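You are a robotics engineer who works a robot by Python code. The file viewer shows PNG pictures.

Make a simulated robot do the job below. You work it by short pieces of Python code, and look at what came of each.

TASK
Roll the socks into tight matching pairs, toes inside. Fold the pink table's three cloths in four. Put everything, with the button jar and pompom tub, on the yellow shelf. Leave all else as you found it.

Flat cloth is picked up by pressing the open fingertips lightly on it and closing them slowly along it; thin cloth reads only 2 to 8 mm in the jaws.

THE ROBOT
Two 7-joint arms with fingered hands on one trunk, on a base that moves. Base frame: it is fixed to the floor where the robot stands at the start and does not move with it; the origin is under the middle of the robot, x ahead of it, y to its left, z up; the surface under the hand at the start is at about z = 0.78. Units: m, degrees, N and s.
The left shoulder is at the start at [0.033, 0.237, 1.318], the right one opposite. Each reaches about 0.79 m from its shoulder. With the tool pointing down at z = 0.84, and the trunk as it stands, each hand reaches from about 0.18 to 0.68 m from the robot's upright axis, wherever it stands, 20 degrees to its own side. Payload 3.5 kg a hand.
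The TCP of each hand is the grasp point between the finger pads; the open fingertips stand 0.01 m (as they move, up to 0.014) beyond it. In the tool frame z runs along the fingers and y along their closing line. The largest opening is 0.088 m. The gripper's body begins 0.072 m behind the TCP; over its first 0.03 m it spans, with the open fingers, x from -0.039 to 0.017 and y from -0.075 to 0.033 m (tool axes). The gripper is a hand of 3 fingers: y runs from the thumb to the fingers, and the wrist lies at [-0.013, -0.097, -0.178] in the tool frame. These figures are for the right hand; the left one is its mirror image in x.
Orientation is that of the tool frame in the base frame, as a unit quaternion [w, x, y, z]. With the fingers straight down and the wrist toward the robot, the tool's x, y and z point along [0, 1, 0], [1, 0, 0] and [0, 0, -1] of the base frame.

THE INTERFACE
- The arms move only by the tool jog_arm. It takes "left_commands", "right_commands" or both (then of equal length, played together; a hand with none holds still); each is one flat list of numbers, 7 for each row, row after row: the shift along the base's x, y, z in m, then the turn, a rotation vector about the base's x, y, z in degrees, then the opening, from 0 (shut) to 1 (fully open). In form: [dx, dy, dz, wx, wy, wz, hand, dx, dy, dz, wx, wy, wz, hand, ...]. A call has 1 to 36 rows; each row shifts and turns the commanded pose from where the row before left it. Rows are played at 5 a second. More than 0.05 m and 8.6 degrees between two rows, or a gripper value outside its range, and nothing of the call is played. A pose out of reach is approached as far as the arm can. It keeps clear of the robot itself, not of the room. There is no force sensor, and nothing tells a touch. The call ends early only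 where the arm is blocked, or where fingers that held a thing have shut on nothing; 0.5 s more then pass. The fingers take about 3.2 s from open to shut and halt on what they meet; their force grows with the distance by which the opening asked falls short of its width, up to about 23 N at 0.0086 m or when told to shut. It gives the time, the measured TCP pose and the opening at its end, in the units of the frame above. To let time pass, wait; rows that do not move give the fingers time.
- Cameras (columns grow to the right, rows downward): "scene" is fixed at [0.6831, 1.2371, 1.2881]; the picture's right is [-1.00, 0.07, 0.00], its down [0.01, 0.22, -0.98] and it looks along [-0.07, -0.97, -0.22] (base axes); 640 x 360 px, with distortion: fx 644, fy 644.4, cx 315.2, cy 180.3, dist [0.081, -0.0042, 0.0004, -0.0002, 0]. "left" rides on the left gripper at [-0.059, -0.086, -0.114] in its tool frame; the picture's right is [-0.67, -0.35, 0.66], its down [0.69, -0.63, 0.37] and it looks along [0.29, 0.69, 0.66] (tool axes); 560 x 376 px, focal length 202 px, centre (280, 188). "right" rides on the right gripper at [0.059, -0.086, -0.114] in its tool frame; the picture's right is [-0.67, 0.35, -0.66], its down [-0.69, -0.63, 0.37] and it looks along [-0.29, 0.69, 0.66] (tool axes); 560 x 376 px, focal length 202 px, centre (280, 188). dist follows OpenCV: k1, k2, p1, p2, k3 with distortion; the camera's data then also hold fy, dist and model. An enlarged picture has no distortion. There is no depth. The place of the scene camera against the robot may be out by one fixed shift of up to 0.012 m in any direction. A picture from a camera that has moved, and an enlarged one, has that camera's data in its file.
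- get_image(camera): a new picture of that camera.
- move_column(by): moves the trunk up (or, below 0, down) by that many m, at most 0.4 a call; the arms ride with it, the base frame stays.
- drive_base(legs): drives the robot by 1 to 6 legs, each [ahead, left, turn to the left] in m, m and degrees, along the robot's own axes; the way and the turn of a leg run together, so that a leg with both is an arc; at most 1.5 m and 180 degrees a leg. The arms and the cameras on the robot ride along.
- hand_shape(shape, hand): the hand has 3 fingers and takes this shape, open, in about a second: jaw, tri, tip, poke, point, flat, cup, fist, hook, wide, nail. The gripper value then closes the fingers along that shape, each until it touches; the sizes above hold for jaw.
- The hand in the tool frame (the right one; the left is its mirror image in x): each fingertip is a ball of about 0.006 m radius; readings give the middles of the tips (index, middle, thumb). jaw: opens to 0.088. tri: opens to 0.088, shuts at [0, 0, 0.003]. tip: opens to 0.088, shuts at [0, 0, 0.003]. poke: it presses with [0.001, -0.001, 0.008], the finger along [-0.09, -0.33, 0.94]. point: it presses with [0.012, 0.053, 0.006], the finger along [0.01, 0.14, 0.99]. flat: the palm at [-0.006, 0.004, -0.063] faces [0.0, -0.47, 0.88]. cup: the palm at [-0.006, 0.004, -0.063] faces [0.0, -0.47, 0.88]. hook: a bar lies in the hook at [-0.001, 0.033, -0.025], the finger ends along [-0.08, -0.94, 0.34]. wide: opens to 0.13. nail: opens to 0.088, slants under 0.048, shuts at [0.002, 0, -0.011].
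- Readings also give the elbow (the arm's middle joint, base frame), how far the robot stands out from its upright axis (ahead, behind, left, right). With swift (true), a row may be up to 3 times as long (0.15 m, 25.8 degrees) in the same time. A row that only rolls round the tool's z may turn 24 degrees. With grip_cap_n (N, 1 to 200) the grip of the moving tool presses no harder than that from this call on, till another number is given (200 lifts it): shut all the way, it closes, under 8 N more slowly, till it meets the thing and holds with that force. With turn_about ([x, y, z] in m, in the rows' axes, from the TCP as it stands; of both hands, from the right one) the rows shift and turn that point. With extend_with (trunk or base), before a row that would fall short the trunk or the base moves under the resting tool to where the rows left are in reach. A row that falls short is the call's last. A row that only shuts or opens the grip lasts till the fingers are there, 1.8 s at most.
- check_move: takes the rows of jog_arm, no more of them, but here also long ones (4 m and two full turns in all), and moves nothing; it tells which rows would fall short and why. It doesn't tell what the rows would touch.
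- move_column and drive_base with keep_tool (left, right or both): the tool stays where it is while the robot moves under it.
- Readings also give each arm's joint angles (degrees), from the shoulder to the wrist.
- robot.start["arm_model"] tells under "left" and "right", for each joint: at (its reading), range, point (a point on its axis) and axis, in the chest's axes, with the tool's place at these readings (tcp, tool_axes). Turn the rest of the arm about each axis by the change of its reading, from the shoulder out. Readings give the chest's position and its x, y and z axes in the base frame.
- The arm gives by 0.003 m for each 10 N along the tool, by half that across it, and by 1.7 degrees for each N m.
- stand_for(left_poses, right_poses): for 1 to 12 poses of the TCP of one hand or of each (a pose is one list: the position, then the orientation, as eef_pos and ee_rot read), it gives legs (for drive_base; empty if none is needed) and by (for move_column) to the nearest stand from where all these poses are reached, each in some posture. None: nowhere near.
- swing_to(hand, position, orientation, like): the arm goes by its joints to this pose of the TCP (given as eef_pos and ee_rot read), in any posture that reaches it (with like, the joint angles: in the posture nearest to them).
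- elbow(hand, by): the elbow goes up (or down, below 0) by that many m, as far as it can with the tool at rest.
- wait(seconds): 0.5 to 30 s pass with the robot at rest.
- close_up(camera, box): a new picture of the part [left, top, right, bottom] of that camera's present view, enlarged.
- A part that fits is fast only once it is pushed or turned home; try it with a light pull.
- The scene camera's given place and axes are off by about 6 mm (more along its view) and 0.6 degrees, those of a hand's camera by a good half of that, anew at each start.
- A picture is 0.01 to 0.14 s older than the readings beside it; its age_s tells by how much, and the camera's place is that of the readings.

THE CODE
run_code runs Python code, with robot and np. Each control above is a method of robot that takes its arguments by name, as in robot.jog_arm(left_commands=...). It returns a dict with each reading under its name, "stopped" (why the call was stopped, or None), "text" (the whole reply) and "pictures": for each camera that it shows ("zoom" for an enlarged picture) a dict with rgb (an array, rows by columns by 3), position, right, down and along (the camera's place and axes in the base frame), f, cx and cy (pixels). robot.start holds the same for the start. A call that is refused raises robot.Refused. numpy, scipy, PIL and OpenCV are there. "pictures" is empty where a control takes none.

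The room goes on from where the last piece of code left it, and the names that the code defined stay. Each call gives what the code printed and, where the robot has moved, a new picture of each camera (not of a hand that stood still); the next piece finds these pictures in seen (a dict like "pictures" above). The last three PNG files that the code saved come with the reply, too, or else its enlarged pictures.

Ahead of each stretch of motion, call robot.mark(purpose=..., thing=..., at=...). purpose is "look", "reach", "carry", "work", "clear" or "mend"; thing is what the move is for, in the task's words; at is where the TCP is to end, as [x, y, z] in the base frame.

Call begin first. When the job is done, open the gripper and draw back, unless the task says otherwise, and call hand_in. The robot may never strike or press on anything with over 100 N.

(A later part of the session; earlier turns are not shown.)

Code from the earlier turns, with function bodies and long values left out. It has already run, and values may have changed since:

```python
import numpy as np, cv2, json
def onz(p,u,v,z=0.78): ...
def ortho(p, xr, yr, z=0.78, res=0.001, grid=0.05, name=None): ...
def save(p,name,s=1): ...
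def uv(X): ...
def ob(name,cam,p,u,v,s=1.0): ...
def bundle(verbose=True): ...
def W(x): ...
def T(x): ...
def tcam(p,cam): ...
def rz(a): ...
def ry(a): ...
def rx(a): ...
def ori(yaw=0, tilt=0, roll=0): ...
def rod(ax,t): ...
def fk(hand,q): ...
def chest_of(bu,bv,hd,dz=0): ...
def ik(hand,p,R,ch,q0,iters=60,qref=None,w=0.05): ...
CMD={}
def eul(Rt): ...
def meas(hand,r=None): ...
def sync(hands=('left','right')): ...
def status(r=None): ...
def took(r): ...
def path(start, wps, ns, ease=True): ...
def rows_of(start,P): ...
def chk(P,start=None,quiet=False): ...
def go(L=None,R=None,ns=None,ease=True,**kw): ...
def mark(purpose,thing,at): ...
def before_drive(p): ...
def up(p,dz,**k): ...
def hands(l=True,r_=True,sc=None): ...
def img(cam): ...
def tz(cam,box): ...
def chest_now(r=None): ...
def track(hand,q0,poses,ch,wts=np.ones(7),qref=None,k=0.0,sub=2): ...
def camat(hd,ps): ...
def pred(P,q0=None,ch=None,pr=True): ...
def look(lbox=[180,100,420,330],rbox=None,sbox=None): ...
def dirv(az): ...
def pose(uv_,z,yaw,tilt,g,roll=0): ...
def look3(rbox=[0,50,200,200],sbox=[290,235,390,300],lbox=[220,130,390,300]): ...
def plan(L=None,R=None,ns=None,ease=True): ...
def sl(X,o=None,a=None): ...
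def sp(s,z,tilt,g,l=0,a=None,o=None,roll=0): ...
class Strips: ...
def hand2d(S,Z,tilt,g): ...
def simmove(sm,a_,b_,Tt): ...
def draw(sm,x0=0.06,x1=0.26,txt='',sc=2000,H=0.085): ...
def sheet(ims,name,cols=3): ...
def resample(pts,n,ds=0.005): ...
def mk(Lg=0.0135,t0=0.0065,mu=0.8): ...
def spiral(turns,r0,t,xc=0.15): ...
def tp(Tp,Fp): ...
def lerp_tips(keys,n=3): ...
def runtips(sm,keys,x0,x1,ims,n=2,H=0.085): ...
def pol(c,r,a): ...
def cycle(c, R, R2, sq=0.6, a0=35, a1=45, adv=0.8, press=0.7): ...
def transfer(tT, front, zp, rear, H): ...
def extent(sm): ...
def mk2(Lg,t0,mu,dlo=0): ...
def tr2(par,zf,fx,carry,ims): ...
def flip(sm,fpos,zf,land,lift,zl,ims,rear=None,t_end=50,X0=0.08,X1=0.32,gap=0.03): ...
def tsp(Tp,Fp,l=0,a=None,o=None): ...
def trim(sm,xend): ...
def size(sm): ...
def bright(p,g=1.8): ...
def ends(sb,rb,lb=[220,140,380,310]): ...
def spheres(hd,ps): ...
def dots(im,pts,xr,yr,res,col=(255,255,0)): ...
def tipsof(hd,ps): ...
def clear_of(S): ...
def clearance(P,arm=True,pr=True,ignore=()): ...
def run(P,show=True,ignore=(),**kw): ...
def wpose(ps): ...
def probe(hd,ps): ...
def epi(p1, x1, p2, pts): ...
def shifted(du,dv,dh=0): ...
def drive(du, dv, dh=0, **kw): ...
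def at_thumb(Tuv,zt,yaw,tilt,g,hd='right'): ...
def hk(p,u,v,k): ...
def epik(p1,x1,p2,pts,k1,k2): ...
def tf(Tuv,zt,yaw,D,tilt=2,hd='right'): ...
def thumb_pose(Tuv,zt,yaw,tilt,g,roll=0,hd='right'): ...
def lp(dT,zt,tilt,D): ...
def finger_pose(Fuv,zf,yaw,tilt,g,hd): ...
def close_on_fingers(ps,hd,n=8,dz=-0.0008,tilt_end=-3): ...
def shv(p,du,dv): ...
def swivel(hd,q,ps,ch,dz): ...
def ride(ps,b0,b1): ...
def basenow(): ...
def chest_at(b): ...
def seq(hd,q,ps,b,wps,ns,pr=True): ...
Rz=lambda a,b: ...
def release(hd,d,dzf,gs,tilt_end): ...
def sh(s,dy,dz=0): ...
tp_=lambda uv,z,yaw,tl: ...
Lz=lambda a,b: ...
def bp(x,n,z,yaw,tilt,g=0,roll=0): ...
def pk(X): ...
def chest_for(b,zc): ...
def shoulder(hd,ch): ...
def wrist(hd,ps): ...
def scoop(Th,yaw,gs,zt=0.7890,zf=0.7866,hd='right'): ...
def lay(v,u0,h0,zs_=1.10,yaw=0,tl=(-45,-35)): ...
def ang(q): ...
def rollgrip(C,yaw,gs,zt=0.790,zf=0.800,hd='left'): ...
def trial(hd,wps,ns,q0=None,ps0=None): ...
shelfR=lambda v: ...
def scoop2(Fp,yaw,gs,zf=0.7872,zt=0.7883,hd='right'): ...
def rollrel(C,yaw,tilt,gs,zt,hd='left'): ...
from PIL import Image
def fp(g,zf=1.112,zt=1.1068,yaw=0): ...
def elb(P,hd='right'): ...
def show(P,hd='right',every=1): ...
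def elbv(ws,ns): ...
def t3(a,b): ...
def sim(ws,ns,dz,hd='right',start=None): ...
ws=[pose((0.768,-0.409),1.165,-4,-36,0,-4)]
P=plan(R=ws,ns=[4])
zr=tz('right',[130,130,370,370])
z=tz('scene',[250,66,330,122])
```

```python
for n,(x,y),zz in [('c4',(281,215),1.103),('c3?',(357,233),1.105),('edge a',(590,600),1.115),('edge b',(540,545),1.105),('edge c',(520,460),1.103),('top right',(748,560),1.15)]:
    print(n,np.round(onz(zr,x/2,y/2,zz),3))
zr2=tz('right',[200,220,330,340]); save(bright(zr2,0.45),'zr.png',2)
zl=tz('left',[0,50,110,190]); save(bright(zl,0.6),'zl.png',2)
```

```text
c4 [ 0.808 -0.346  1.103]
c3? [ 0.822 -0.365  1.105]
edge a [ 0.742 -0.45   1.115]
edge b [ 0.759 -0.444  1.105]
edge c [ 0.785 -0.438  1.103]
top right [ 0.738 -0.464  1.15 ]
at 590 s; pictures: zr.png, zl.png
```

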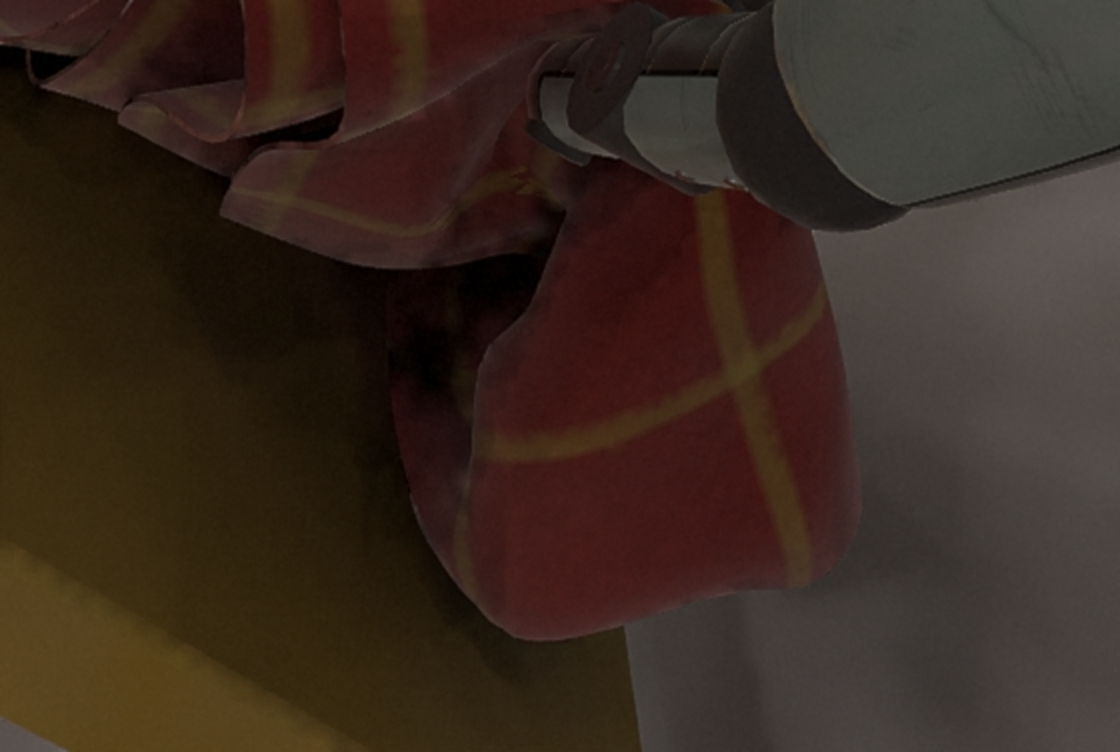

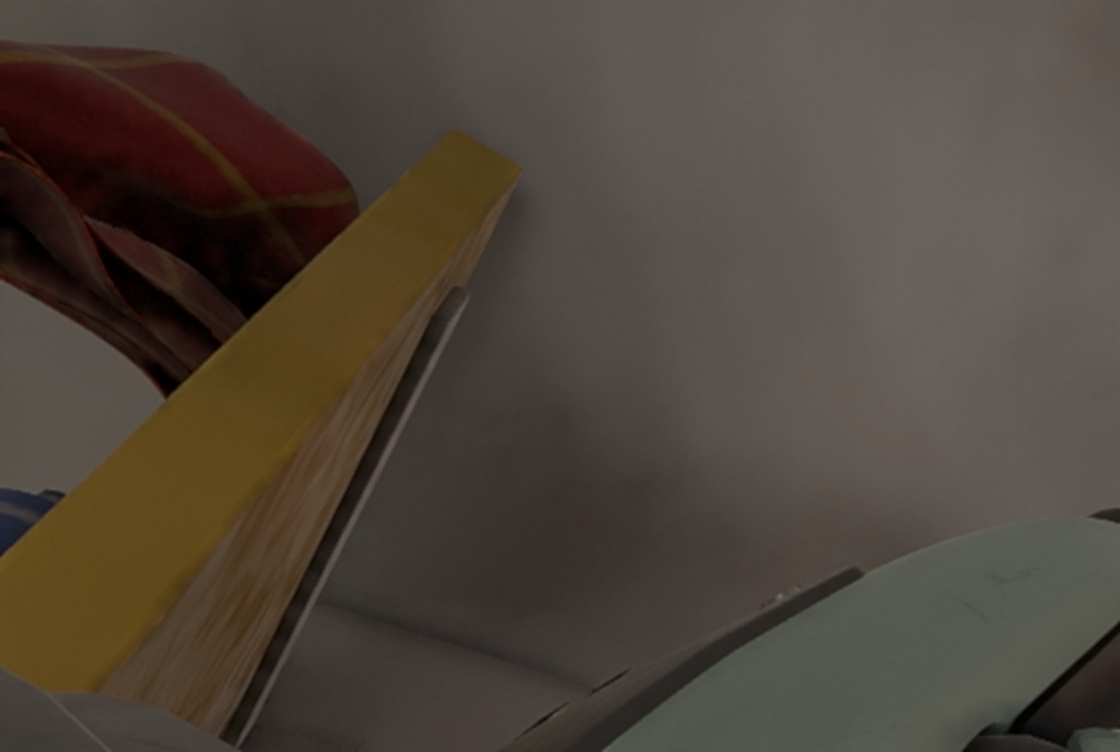

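```python
ws=[pose((0.768,-0.385),1.157,-6,-37,0,0),pose((0.768,-0.378),1.138,-9,-38,0,2),pose((0.768,-0.382),1.121,-9,-38,0,0)]
sim(ws,[3,2,2],0.0)
P=plan(R=ws,ns=[3,2,2]); clearance(P); run(P)
zr=tz('right',[130,130,370,370]); save(bright(zr,0.7),'zr.png',2)
z=tz('scene',[250,70,330,122]); save(bright(z,0.8),'z.png',2)
```

```text
[0.768, -0.385, 1.157, -6.0, -37.0, 0.0, 0.0] err 0.0000 elb v -0.416 z 1.108 [25.0, 33.0, 2.0, 100.0, 30.0, -60.0, 36.0] sw 0.422
   [0.768, -0.378, 1.138, -9.0, -38.0, 2.0, 0.0] err 0.0000 elb v -0.401 z 1.095 [23.0, 29.0, 2.0, 99.0, 24.0, -57.0, 38.0] sw 0.424
   [0.768, -0.382, 1.121, -9.0, -38.0, 0.0, 0.0] err 0.0000 elb v -0.396 z 1.089 [22.0, 28.0, 2.0, 98.0, 20.0, -55.0, 38.0] sw 0.428
right clear {'shelf': (0.031, 6), 'wallR': (0.028, 0), 'shelf(f)': (0.009, 6)} elbow end [ 0.32 -0.4   1.09] q [ 22.  28.   2.  98.  20. -54.  37.] ikerr 0.0
t 591.7 base [ 0.1635 -0.0238] 0.1 chest [ 0.1382 -0.0248  1.3233] trunk [-0.397, 0.057]
  left [ 0.6022 -0.1013  0.9429] [-90.    1.8  -0.1] err mm [-0.4  0.7  1.5] gap 0.0459 elbow [0.441 0.218 1.161] q [54.5, 12.9, -59.5, 67.5, 92.7, -67.6, -21.0]
  right [ 0.7661 -0.3818  1.1241] [ -9.  -38.4  -0.1] err mm [-1.9  0.2  3.1] gap 0.0 elbow [ 0.317 -0.397  1.088] q [21.6, 28.1, 1.8, 99.5, 19.7, -55.4, 37.8]
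at 592 s; pictures: scene, right, zr.png, z.png
```

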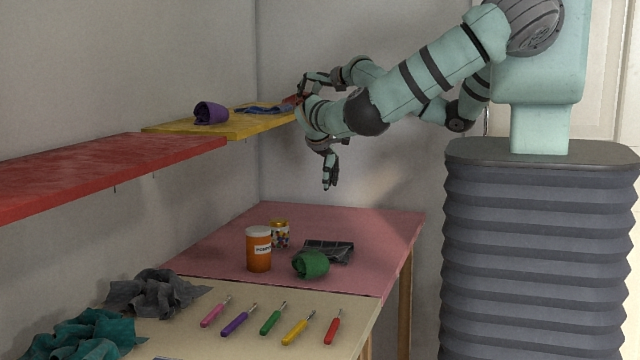

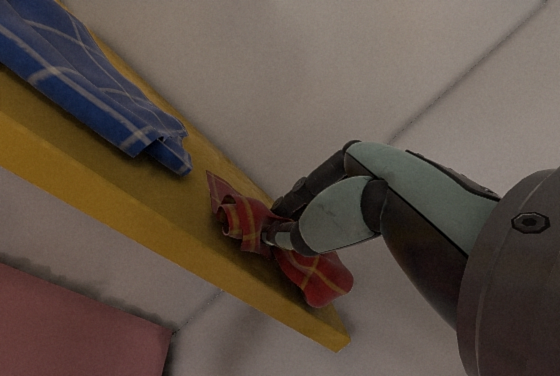

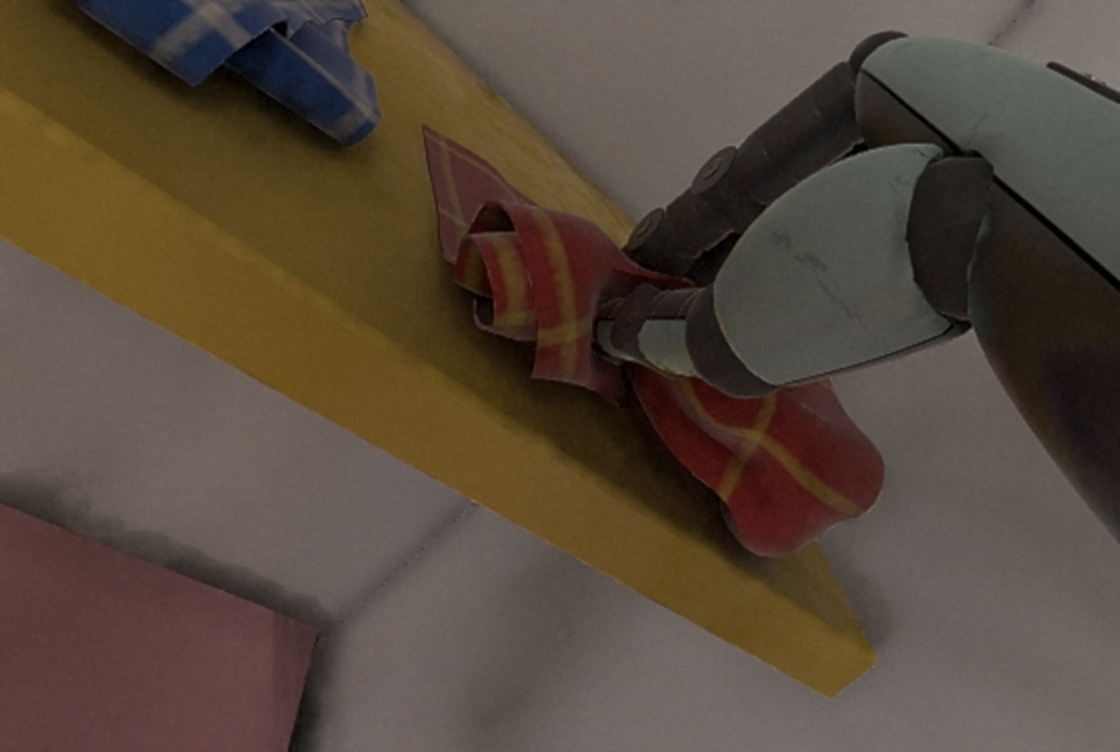

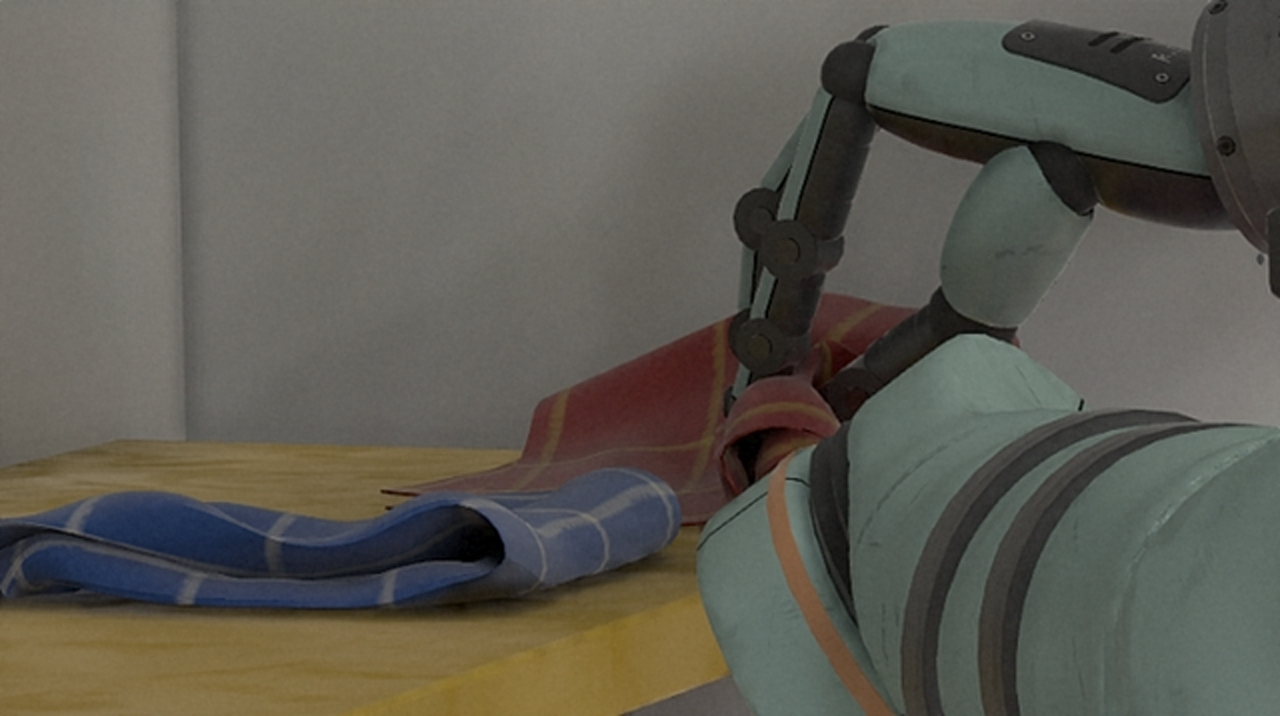

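```python
tp=tipsof('right',CMD['right']); print(tp)
F=tp[:2,:2].mean(0); F=F+np.array([0,0])
c=CMD['right']
f0=finger_pose(F,1.121,-9,-38,0,'right'); print(np.round(f0,4),c)
F=F+(c[:2]-f0[:2])
rel=[finger_pose(F,1.121,-9,-33,0.12,'right'),finger_pose(F,1.123,-9,-25,0.26,'right'),finger_pose(F,1.13,-8,-18,0.36,'right')]
top=pose((0.79,-0.40),1.185,-3,-4,0.36)
for r_ in rel: print(np.round(tipsof('right',r_),3).tolist())
mark('clear','red cloth',top)
P=plan(R=rel+[top],ns=[1,1,1,4]); clearance(P); pred(P); run(P)
zr=tz('right',[110,130,330,350]); save(bright(zr,0.7),'zr.png',2)
o=ortho(zr,(0.70,0.92),(-0.50,-0.29),z=1.108,res=0.00028,grid=0.02)
Image.fromarray(np.clip(255*(o/255.)**0.75,0,255).astype(np.uint8)).save('o.png')
z=tz('scene',[250,76,330,122]); save(bright(z,0.8),'z.png',2)
```

```text
[[ 0.7756 -0.3761  1.1223]
 [ 0.7728 -0.3939  1.1223]
 [ 0.7645 -0.3815  1.1157]]
[  0.768   -0.382    1.1197  -9.     -38.       0.       0.    ] [  0.768  -0.382   1.121  -9.    -38.      0.      0.   ]
[[0.776, -0.376, 1.121], [0.773, -0.394, 1.121], [0.755, -0.38, 1.11]]
[[0.776, -0.376, 1.123], [0.773, -0.394, 1.123], [0.743, -0.378, 1.109]]
[[0.775, -0.376, 1.13], [0.773, -0.394, 1.13], [0.733, -0.377, 1.117]]
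right clear {'shelf': (0.032, 0), 'shelf(f)': (0.003, 1)} elbow end [ 0.43 -0.4   1.21] q [  52.   35.    4.   72.   60. -102.   35.] ikerr 0.0
right end q [  52.   35.    4.   72.   60. -102.   35.] max err 0.0 elbow end [ 0.43 -0.4   1.21] elbow v min -0.403 z min 1.095 wrist end [ 0.68 -0.41  1.36]
t 593.4 base [ 0.1635 -0.0238] 0.1 chest [ 0.1392 -0.0249  1.3232] trunk [-0.397, 0.057]
  left [ 0.6024 -0.1013  0.9427] [-90.    1.8  -0.1] err mm [-0.2  0.7  1.3] gap 0.0459 elbow [0.441 0.218 1.161] q [54.5, 13.0, -59.6, 67.8, 92.6, -67.6, -20.8]
  right [ 0.7887 -0.3997  1.1877] [-2.8 -4.3 -0.2] err mm [-1.3  0.3  2.7] gap 0.0319 elbow [ 0.432 -0.398  1.207] q [51.3, 35.1, 4.8, 73.6, 60.1, -104.1, 36.1]
at 593 s; pictures: scene, right, zr.png, o.png, z.png
```

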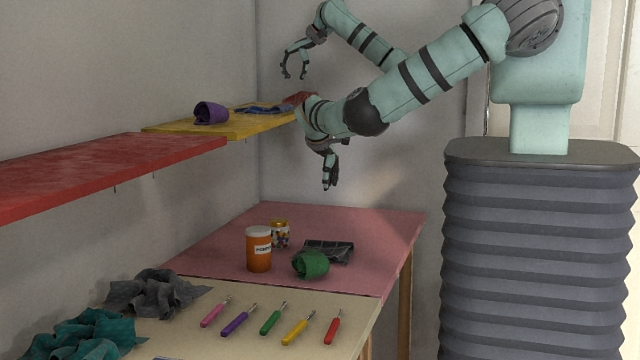

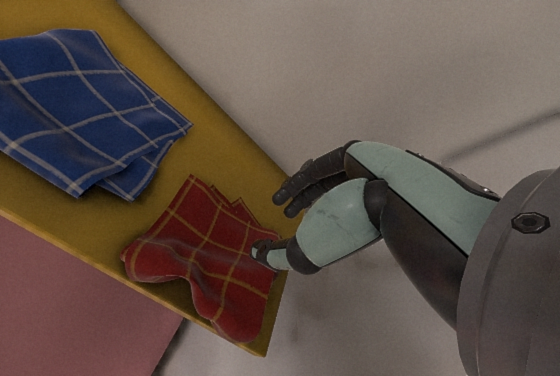

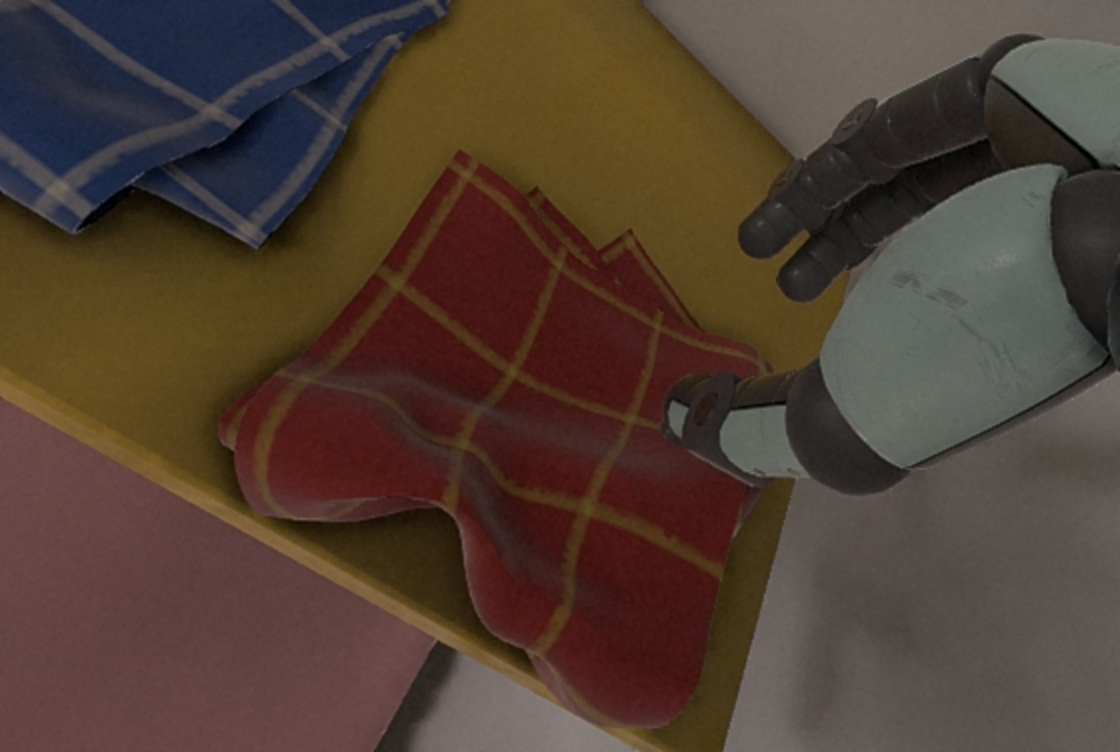

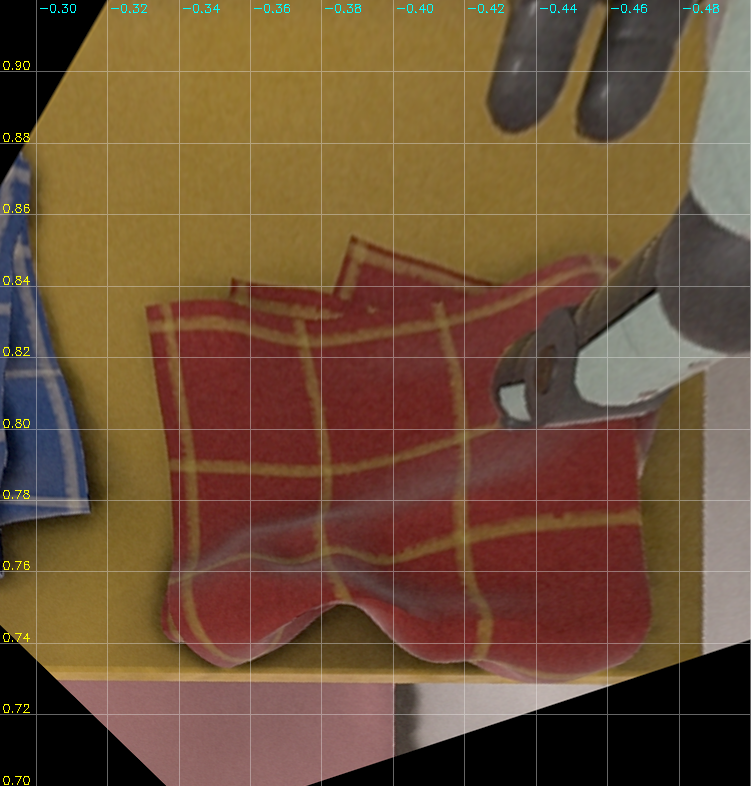

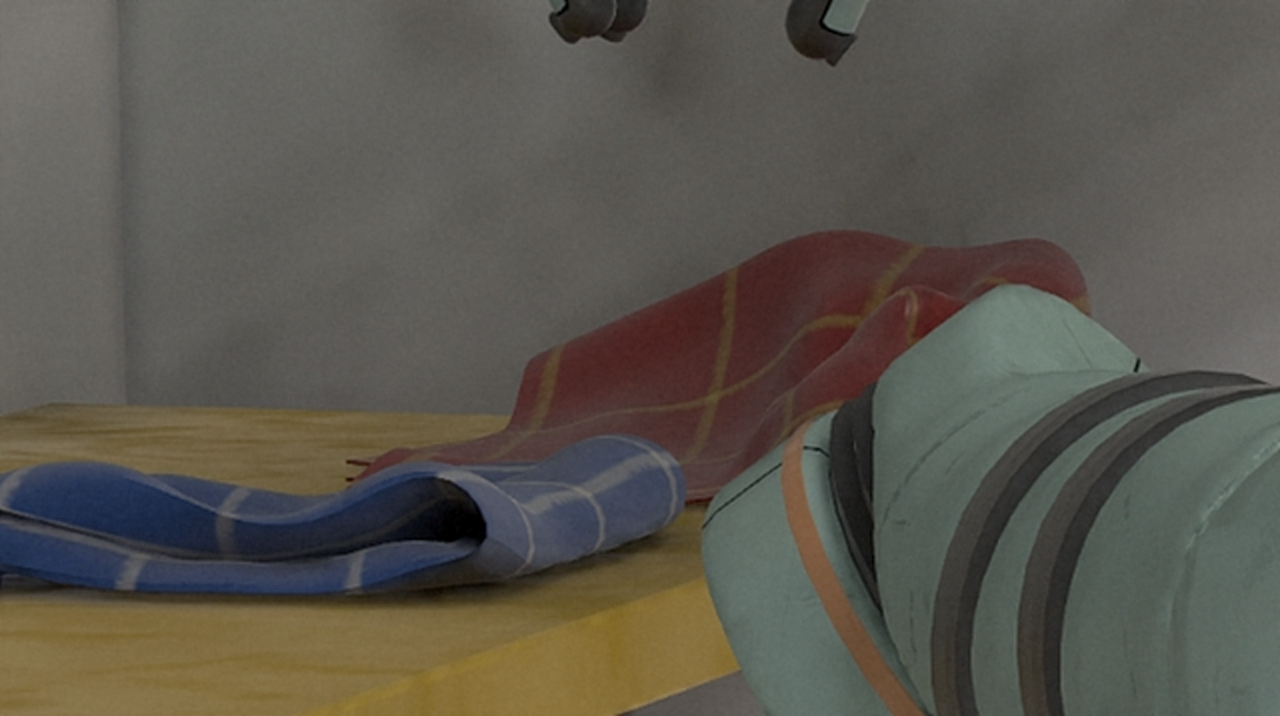

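```python
pre=pose((0.722,-0.392),1.158,-3,-45,0.55)
Lw=up(CMD['left'],0,z=0.865,yaw=-90,tilt=2,roll=0)
mid=pose((0.75,-0.397),1.185,-3,-25,0.48)
sim([mid,pre],[3,3],0.0)
mark('mend','red cloth',pre)
P=plan(L=[up(Lw,0.04),Lw],R=[mid,pre],ns=[3,3]); pred(P); clearance(P); run(P)
zr=tz('right',[150,170,400,376]); save(bright(zr,0.6),'zr.png',2)
z=tz('scene',[262,78,334,120]); save(bright(z,0.8),'z.png',2)
```

```text
[0.75, -0.397, 1.185, -3.0, -25.0, 0.0, 0.48] err 0.0000 elb v -0.423 z 1.131 [31.0, 34.0, 9.0, 100.0, 50.0, -84.0, 33.0] sw 0.422
   [0.722, -0.392, 1.158, -3.0, -45.0, 0.0, 0.55] err 0.0000 elb v -0.407 z 1.072 [14.0, 27.0, 11.0, 110.0, 32.0, -51.0, 22.0] sw 0.385
left end q [ 51.   4. -59.  49.  92. -60. -38.] max err 0.0 elbow end [0.42 0.18 1.14] elbow v min 0.18 z min 1.138 wrist end [ 0.62 -0.01  1.05]
right end q [ 14.  27.  11. 110.  32. -51.  22.] max err 0.0 elbow end [ 0.28 -0.4   1.07] elbow v min -0.418 z min 1.072 wrist end [ 0.53 -0.39  1.22]
left clear {} elbow end [0.42 0.18 1.14] q [ 51.   4. -59.  49.  92. -60. -38.] ikerr 0.0
right clear {'wallR': (0.038, 3)} elbow end [ 0.28 -0.4   1.07] q [ 14.  27.  11. 110.  32. -51.  22.] ikerr 0.0
t 595.2 base [ 0.1635 -0.0238] 0.1 chest [ 0.1382 -0.0251  1.3232] trunk [-0.397, 0.057]
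  left [ 0.6025 -0.1009  0.8661] [-90.    1.9  -0.2] err mm [-0.1  1.   1.1] gap 0.0459 elbow [0.42  0.185 1.137] q [50.2, 5.3, -58.7, 50.5, 91.4, -60.4, -37.4]
  right [ 0.7202 -0.3919  1.1608] [ -3.2 -45.4   0. ] err mm [-1.8  0.1  2.8] gap 0.0467 elbow [ 0.276 -0.4    1.072] q [13.6, 26.9, 10.7, 111.1, 31.2, -51.4, 23.2]
at 595 s; pictures: scene, right, left, zr.png, z.png
```

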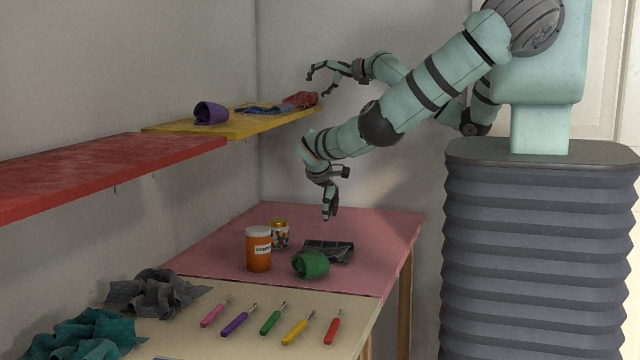

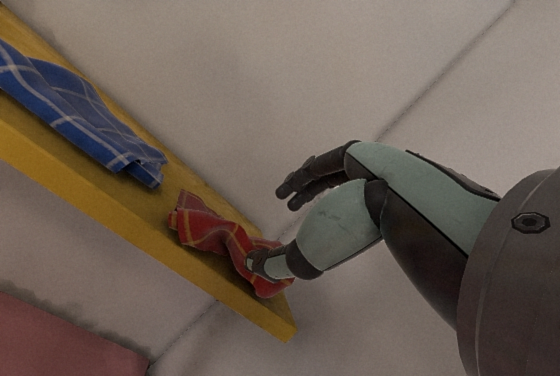

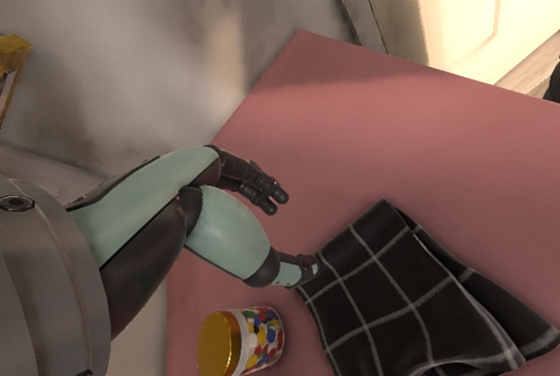

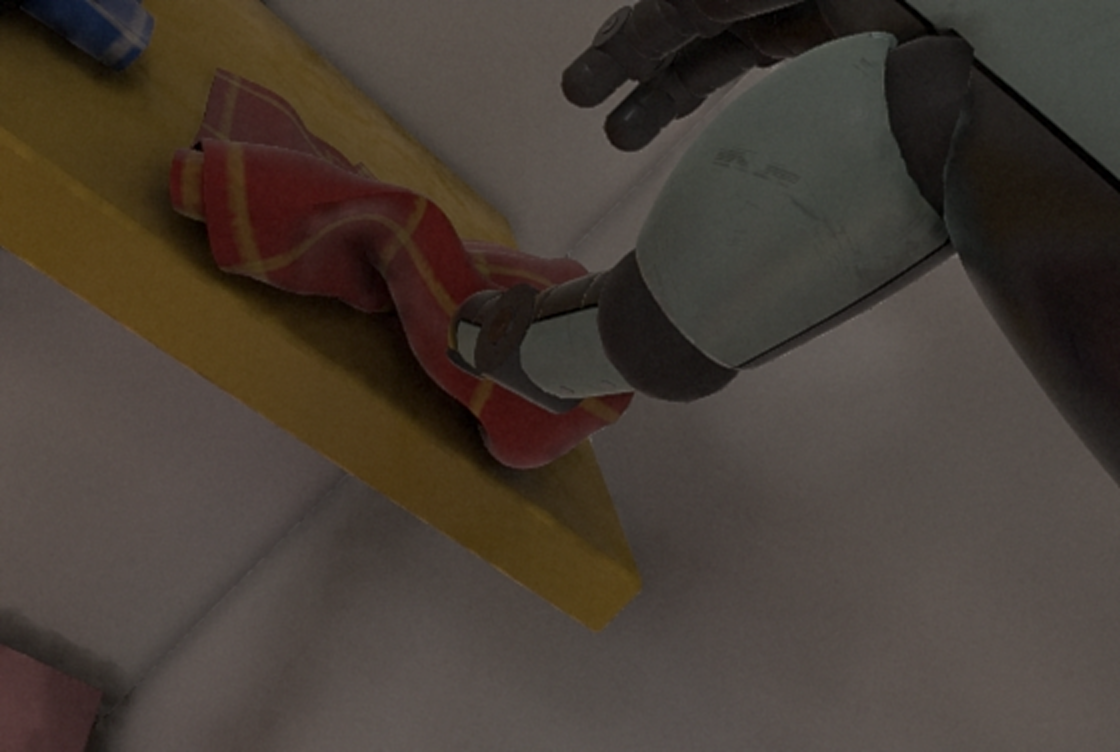

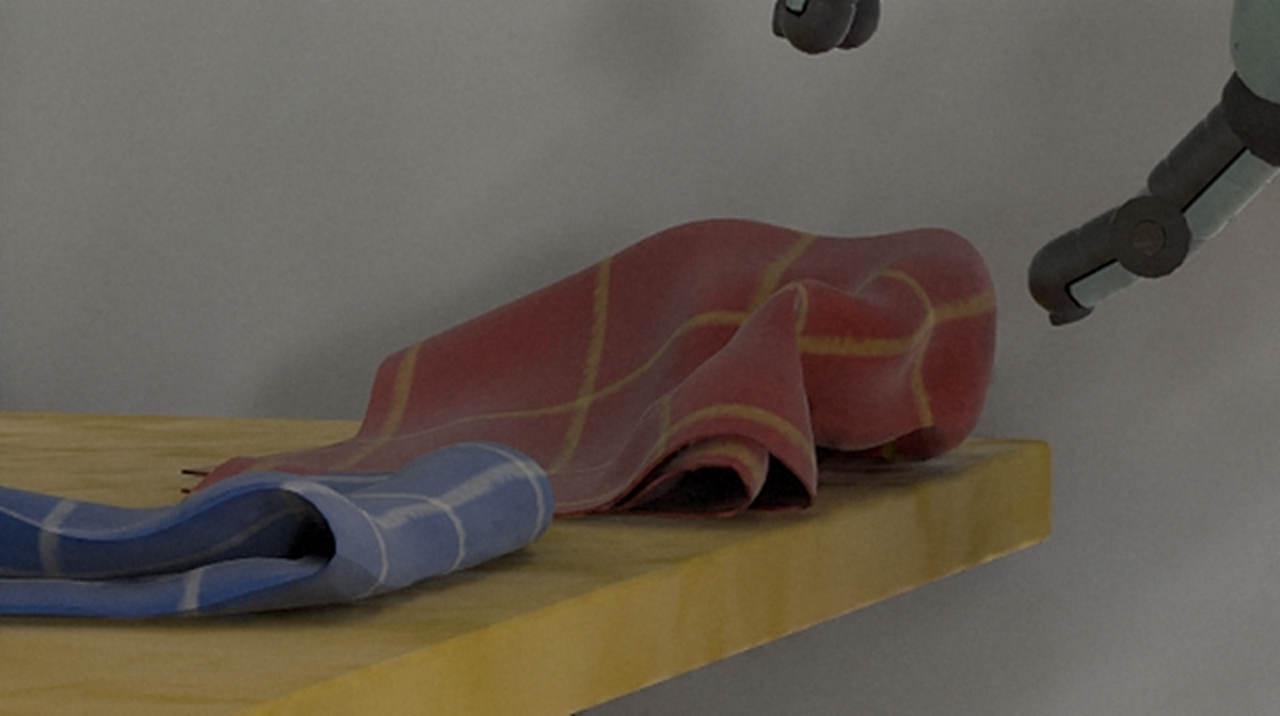

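```python
for n,a,b in [('crest top',(797,286),(423,198)),('centre x',(800,342),(403,235)),('2nd low',(930,428),(476,414)),('left hem centre',(812,470),(255,265)),('left low',(815,503),(220,268)),('wing low',(935,458),(520,467))]:
    print(n,t3(a,b))
for x,y in [(385,310),(340,297),(400,320),(420,370)]: print((x,y),np.round(onz(zr,x/2,y/2,1.103),3))
zr2=tz('right',[205,205,305,300]); save(bright(zr2,0.45),'zr2.png',2)
```

```text
crest top (array([ 0.7431, -0.3785,  1.1372]), [0.0001, 0.0001])
centre x (array([ 0.7436, -0.3815,  1.1278]), [0.0, 0.0])
2nd low (array([ 0.7323, -0.4205,  1.1102]), [0.0, 0.0])
left hem centre (array([ 0.7348, -0.3605,  1.1079]), [0.0008, 0.0008])
left low (array([ 0.7331, -0.3556,  1.1035]), [0.0002, 0.0002])
wing low (array([ 0.7384, -0.444 ,  1.1029]), [0.0002, 0.0002])
(385, 310) [ 0.764 -0.4    1.103]
(340, 297) [ 0.755 -0.385  1.103]
(400, 320) [ 0.765 -0.405  1.103]
(420, 370) [ 0.749 -0.411  1.103]
at 595 s; pictures: zr2.png
```

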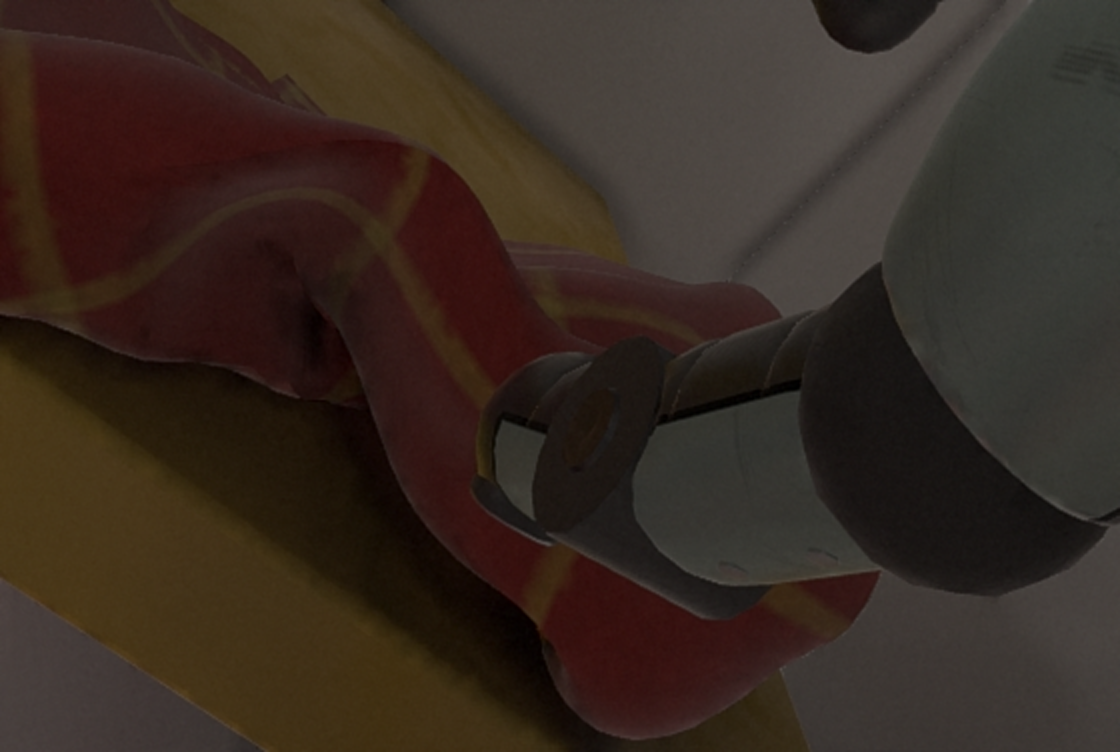

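```python
V=-0.394; du,dzz=0.002,-0.003
def tp_(u,z,tl,g): return thumb_pose((u+du,V),z+dzz,-3,tl,g)
S=[tp_(0.716,1.118,-52,0.42),tp_(0.730,1.1115,-55,0.33),tp_(0.739,1.1095,-59,0.21),tp_(0.752,1.109,-59,0.12),tp_(0.762,1.109,-55,0.04),tp_(0.764,1.109,-53,0.0)]
for s in S: print(np.round(s,3),np.round(tipsof('right',s)-[du,0,dzz],4).tolist())
sim(S,[2,1,1,1,1,1],0.0)
P=plan(R=S[:3],ns=[2,1,1]); clearance(plan(R=S,ns=[2,1,1,1,1,1]))
```

```text
[  0.731  -0.395   1.136  -3.    -52.      0.      0.42 ] [[0.7473, -0.3886, 1.156], [0.7463, -0.4066, 1.156], [0.716, -0.394, 1.118]]
[  0.742  -0.395   1.126  -3.    -55.      0.      0.33 ] [[0.7547, -0.3883, 1.1445], [0.7537, -0.4063, 1.1445], [0.73, -0.394, 1.1115]]
[  0.747  -0.394   1.121  -3.    -59.      0.      0.21 ] [[0.7559, -0.3879, 1.1351], [0.755, -0.4059, 1.1351], [0.739, -0.394, 1.1095]]
[  0.758  -0.394   1.117  -3.    -59.      0.      0.12 ] [[0.7648, -0.3877, 1.1278], [0.7639, -0.4056, 1.1278], [0.752, -0.394, 1.109]]
[  0.767  -0.394   1.114  -3.    -55.      0.      0.04 ] [[0.7721, -0.3875, 1.1211], [0.7711, -0.4055, 1.1211], [0.762, -0.394, 1.109]]
[  0.768  -0.394   1.112  -3.    -53.      0.      0.   ] [[0.7724, -0.3874, 1.118], [0.7714, -0.4054, 1.118], [0.764, -0.394, 1.109]]
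   [0.731, -0.395, 1.136, -3.0, -52.0, 0.0, 0.42] err 0.0000 elb v -0.400 z 1.062 [11.0, 25.0, 9.0, 105.0, 25.0, -33.0, 16.0] sw 0.405
   [0.742, -0.395, 1.126, -3.0, -55.0, 0.0, 0.33] err 0.0000 elb v -0.396 z 1.060 [12.0, 24.0, 9.0, 100.0, 22.0, -25.0, 13.0] sw 0.421
   [0.747, -0.394, 1.121, -3.0, -59.0, 0.0, 0.21] err 0.0000 elb v -0.392 z 1.058 [11.0, 23.0, 8.0, 97.0, 19.0, -16.0, 11.0] sw 0.433
   [0.758, -0.394, 1.117, -3.0, -59.0, 0.0, 0.12] err 0.0000 elb v -0.391 z 1.060 [13.0, 23.0, 8.0, 94.0, 19.0, -14.0, 10.0] sw 0.443
   [0.767, -0.394, 1.114, -3.0, -55.0, 0.0, 0.04] err 0.0000 elb v -0.393 z 1.066 [15.0, 23.0, 7.0, 93.0, 21.0, -20.0, 12.0] sw 0.446
   [0.768, -0.394, 1.112, -3.0, -53.0, 0.0, 0.0] err 0.0000 elb v -0.395 z 1.068 [16.0, 24.0, 7.0, 93.0, 22.0, -24.0, 13.0] sw 0.446
right clear {'shelf': (0.015, 6), 'shelf(f)': (-0.001, 6)} elbow end [ 0.29 -0.38  1.07] q [ 16.  24.   7.  93.  22. -23.  13.] ikerr 0.0
at 595 s; pictures: none, as the robot has not moved
```

```python
mark('mend','red cloth',S[-1])
P=plan(R=S[:4],ns=[2,1,1,1]); run(P)
zr=tz('right',[170,170,350,330]); save(bright(zr,0.55),'zr.png',2)
z=tz('scene',[272,78,334,116]); save(bright(z,0.8),'z.png',2)
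```

```text
t 596.9 base [ 0.1635 -0.0238] 0.1 chest [ 0.1378 -0.025   1.3232] trunk [-0.397, 0.057]
  left [ 0.6022 -0.1012  0.8665] [-90.    1.8  -0.1] err mm [-0.4  0.8  1.5] gap 0.0459 elbow [0.42  0.185 1.137] q [50.2, 5.3, -58.7, 50.6, 91.4, -60.4, -37.3]
  right [ 0.7557 -0.3937  1.1199] [ -3.  -59.3  -0.2] err mm [-2.4  0.5  3.2] gap 0.0143 elbow [ 0.273 -0.377  1.059] q [12.8, 22.1, 7.9, 95.4, 17.9, -15.4, 10.7]
at 597 s; pictures: scene, right, zr.png, z.png
```

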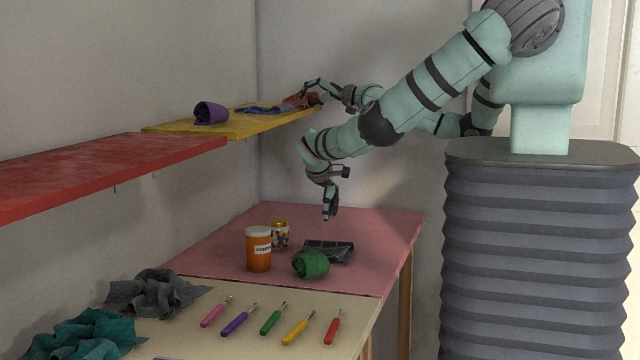

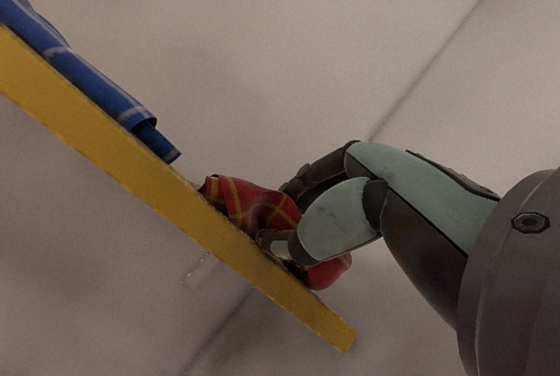

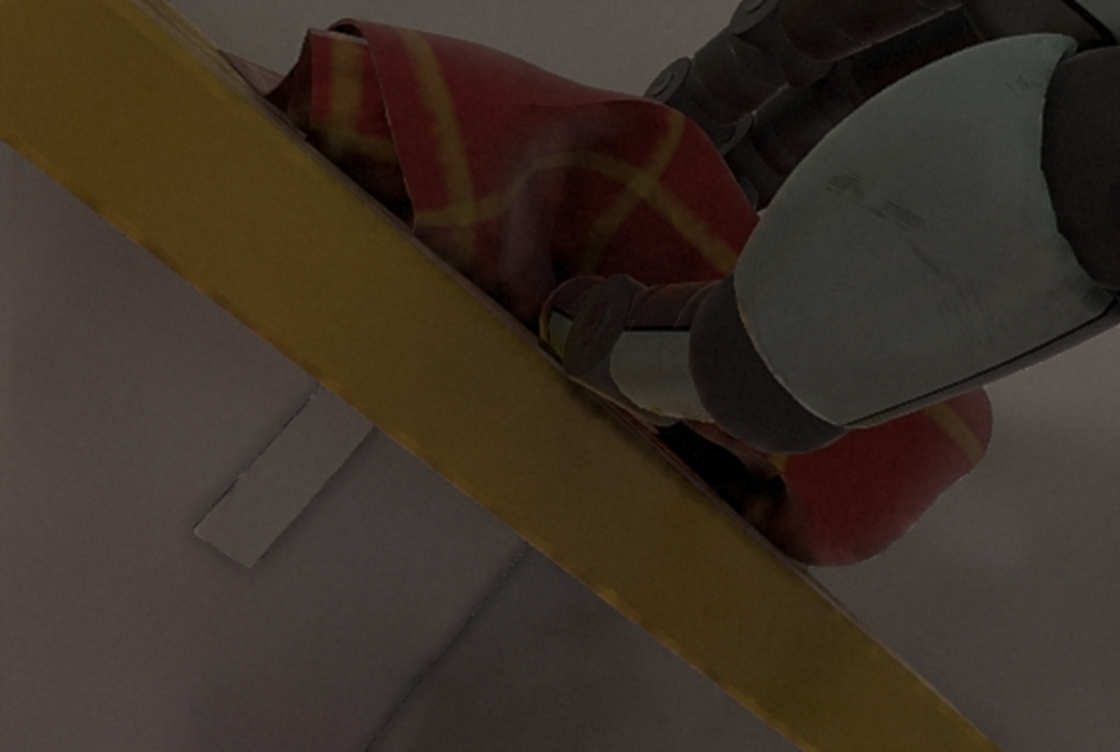

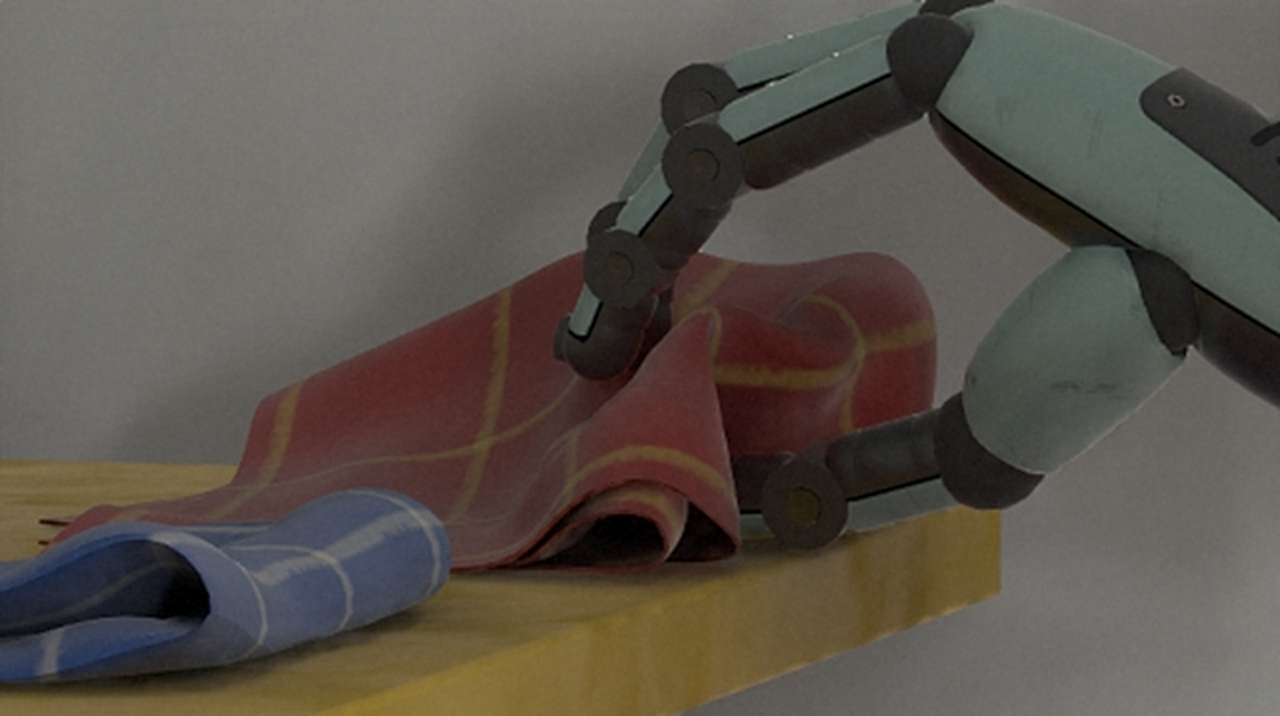

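```python
S2=[tp_(0.763,1.1085,-60,0.10),tp_(0.771,1.1085,-59,0.04),tp_(0.773,1.109,-57,0.0)]
P=plan(R=S2+[S2[-1]],ns=[1,1,1,1]); run(P,ignore=('shelf(f)',),grip_cap_n=8)
zr=tz('right',[170,170,350,330]); save(bright(zr,0.55),'zr.png',2)
z=tz('scene',[272,78,334,116]); save(bright(z,0.8),'z.png',2)
```

```text
right clear {'shelf': (0.007, 3), 'shelf(f)': (-0.001, 0)} elbow end [ 0.29 -0.38  1.07] q [ 17.  23.   7.  89.  19. -15.  11.] ikerr 0.0
Traceback (most recent call last):
  File "code350", line 2, in <module>
    P=plan(R=S2+[S2[-1]],ns=[1,1,1,1]); run(P,ignore=('shelf(f)',),grip_cap_n=8)
                                        ~~~^^^^^^^^^^^^^^^^^^^^^^^^^^^^^^^^^^^^^
  File "code79", line 35, in run
    if bad: clearance(P); raise RuntimeError('not run, too close: '+str(bad))
                          ^^^^^^^^^^^^^^^^^^^^^^^^^^^^^^^^^^^^^^^^^^^^^^^^^^^
RuntimeError: not run, too close: [('right', 'shelf', (0.007, 3))]
at 597 s; pictures: none, as the robot has not moved
```

```python
S2=[tp_(0.763,1.1088,-58,0.10),tp_(0.771,1.1088,-56,0.04),tp_(0.773,1.109,-53,0.0)]
P=plan(R=S2+[S2[-1]],ns=[1,1,1,1]); clearance(P); run(P,grip_cap_n=8)
zr=tz('right',[170,170,350,330]); save(bright(zr,0.55),'zr.png',2)
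z=tz('scene',[272,78,334,116]); save(bright(z,0.8),'z.png',2)
```

```text
right clear {'shelf': (0.009, 1), 'shelf(f)': (-0.001, 0)} elbow end [ 0.3  -0.38  1.07] q [ 18.  24.   6.  91.  21. -23.  13.] ikerr 0.0
t 598.3 base [ 0.1635 -0.0238] 0.1 chest [ 0.1382 -0.025   1.3232] trunk [-0.397, 0.057]
  left [ 0.6023 -0.101   0.8664] [-90.    1.8  -0.1] err mm [-0.3  0.9  1.4] gap 0.0459 elbow [0.42  0.185 1.137] q [50.2, 5.4, -58.8, 50.7, 91.3, -60.4, -37.2]
  right [ 0.7747 -0.3938  1.1146] [ -2.9 -53.1  -0.3] err mm [-2.3  0.3  2.6] gap 0.007 elbow [ 0.295 -0.381  1.07 ] q [17.0, 23.7, 7.1, 92.5, 20.9, -24.0, 13.2]
at 598 s; pictures: scene, right, zr.png, z.png
```

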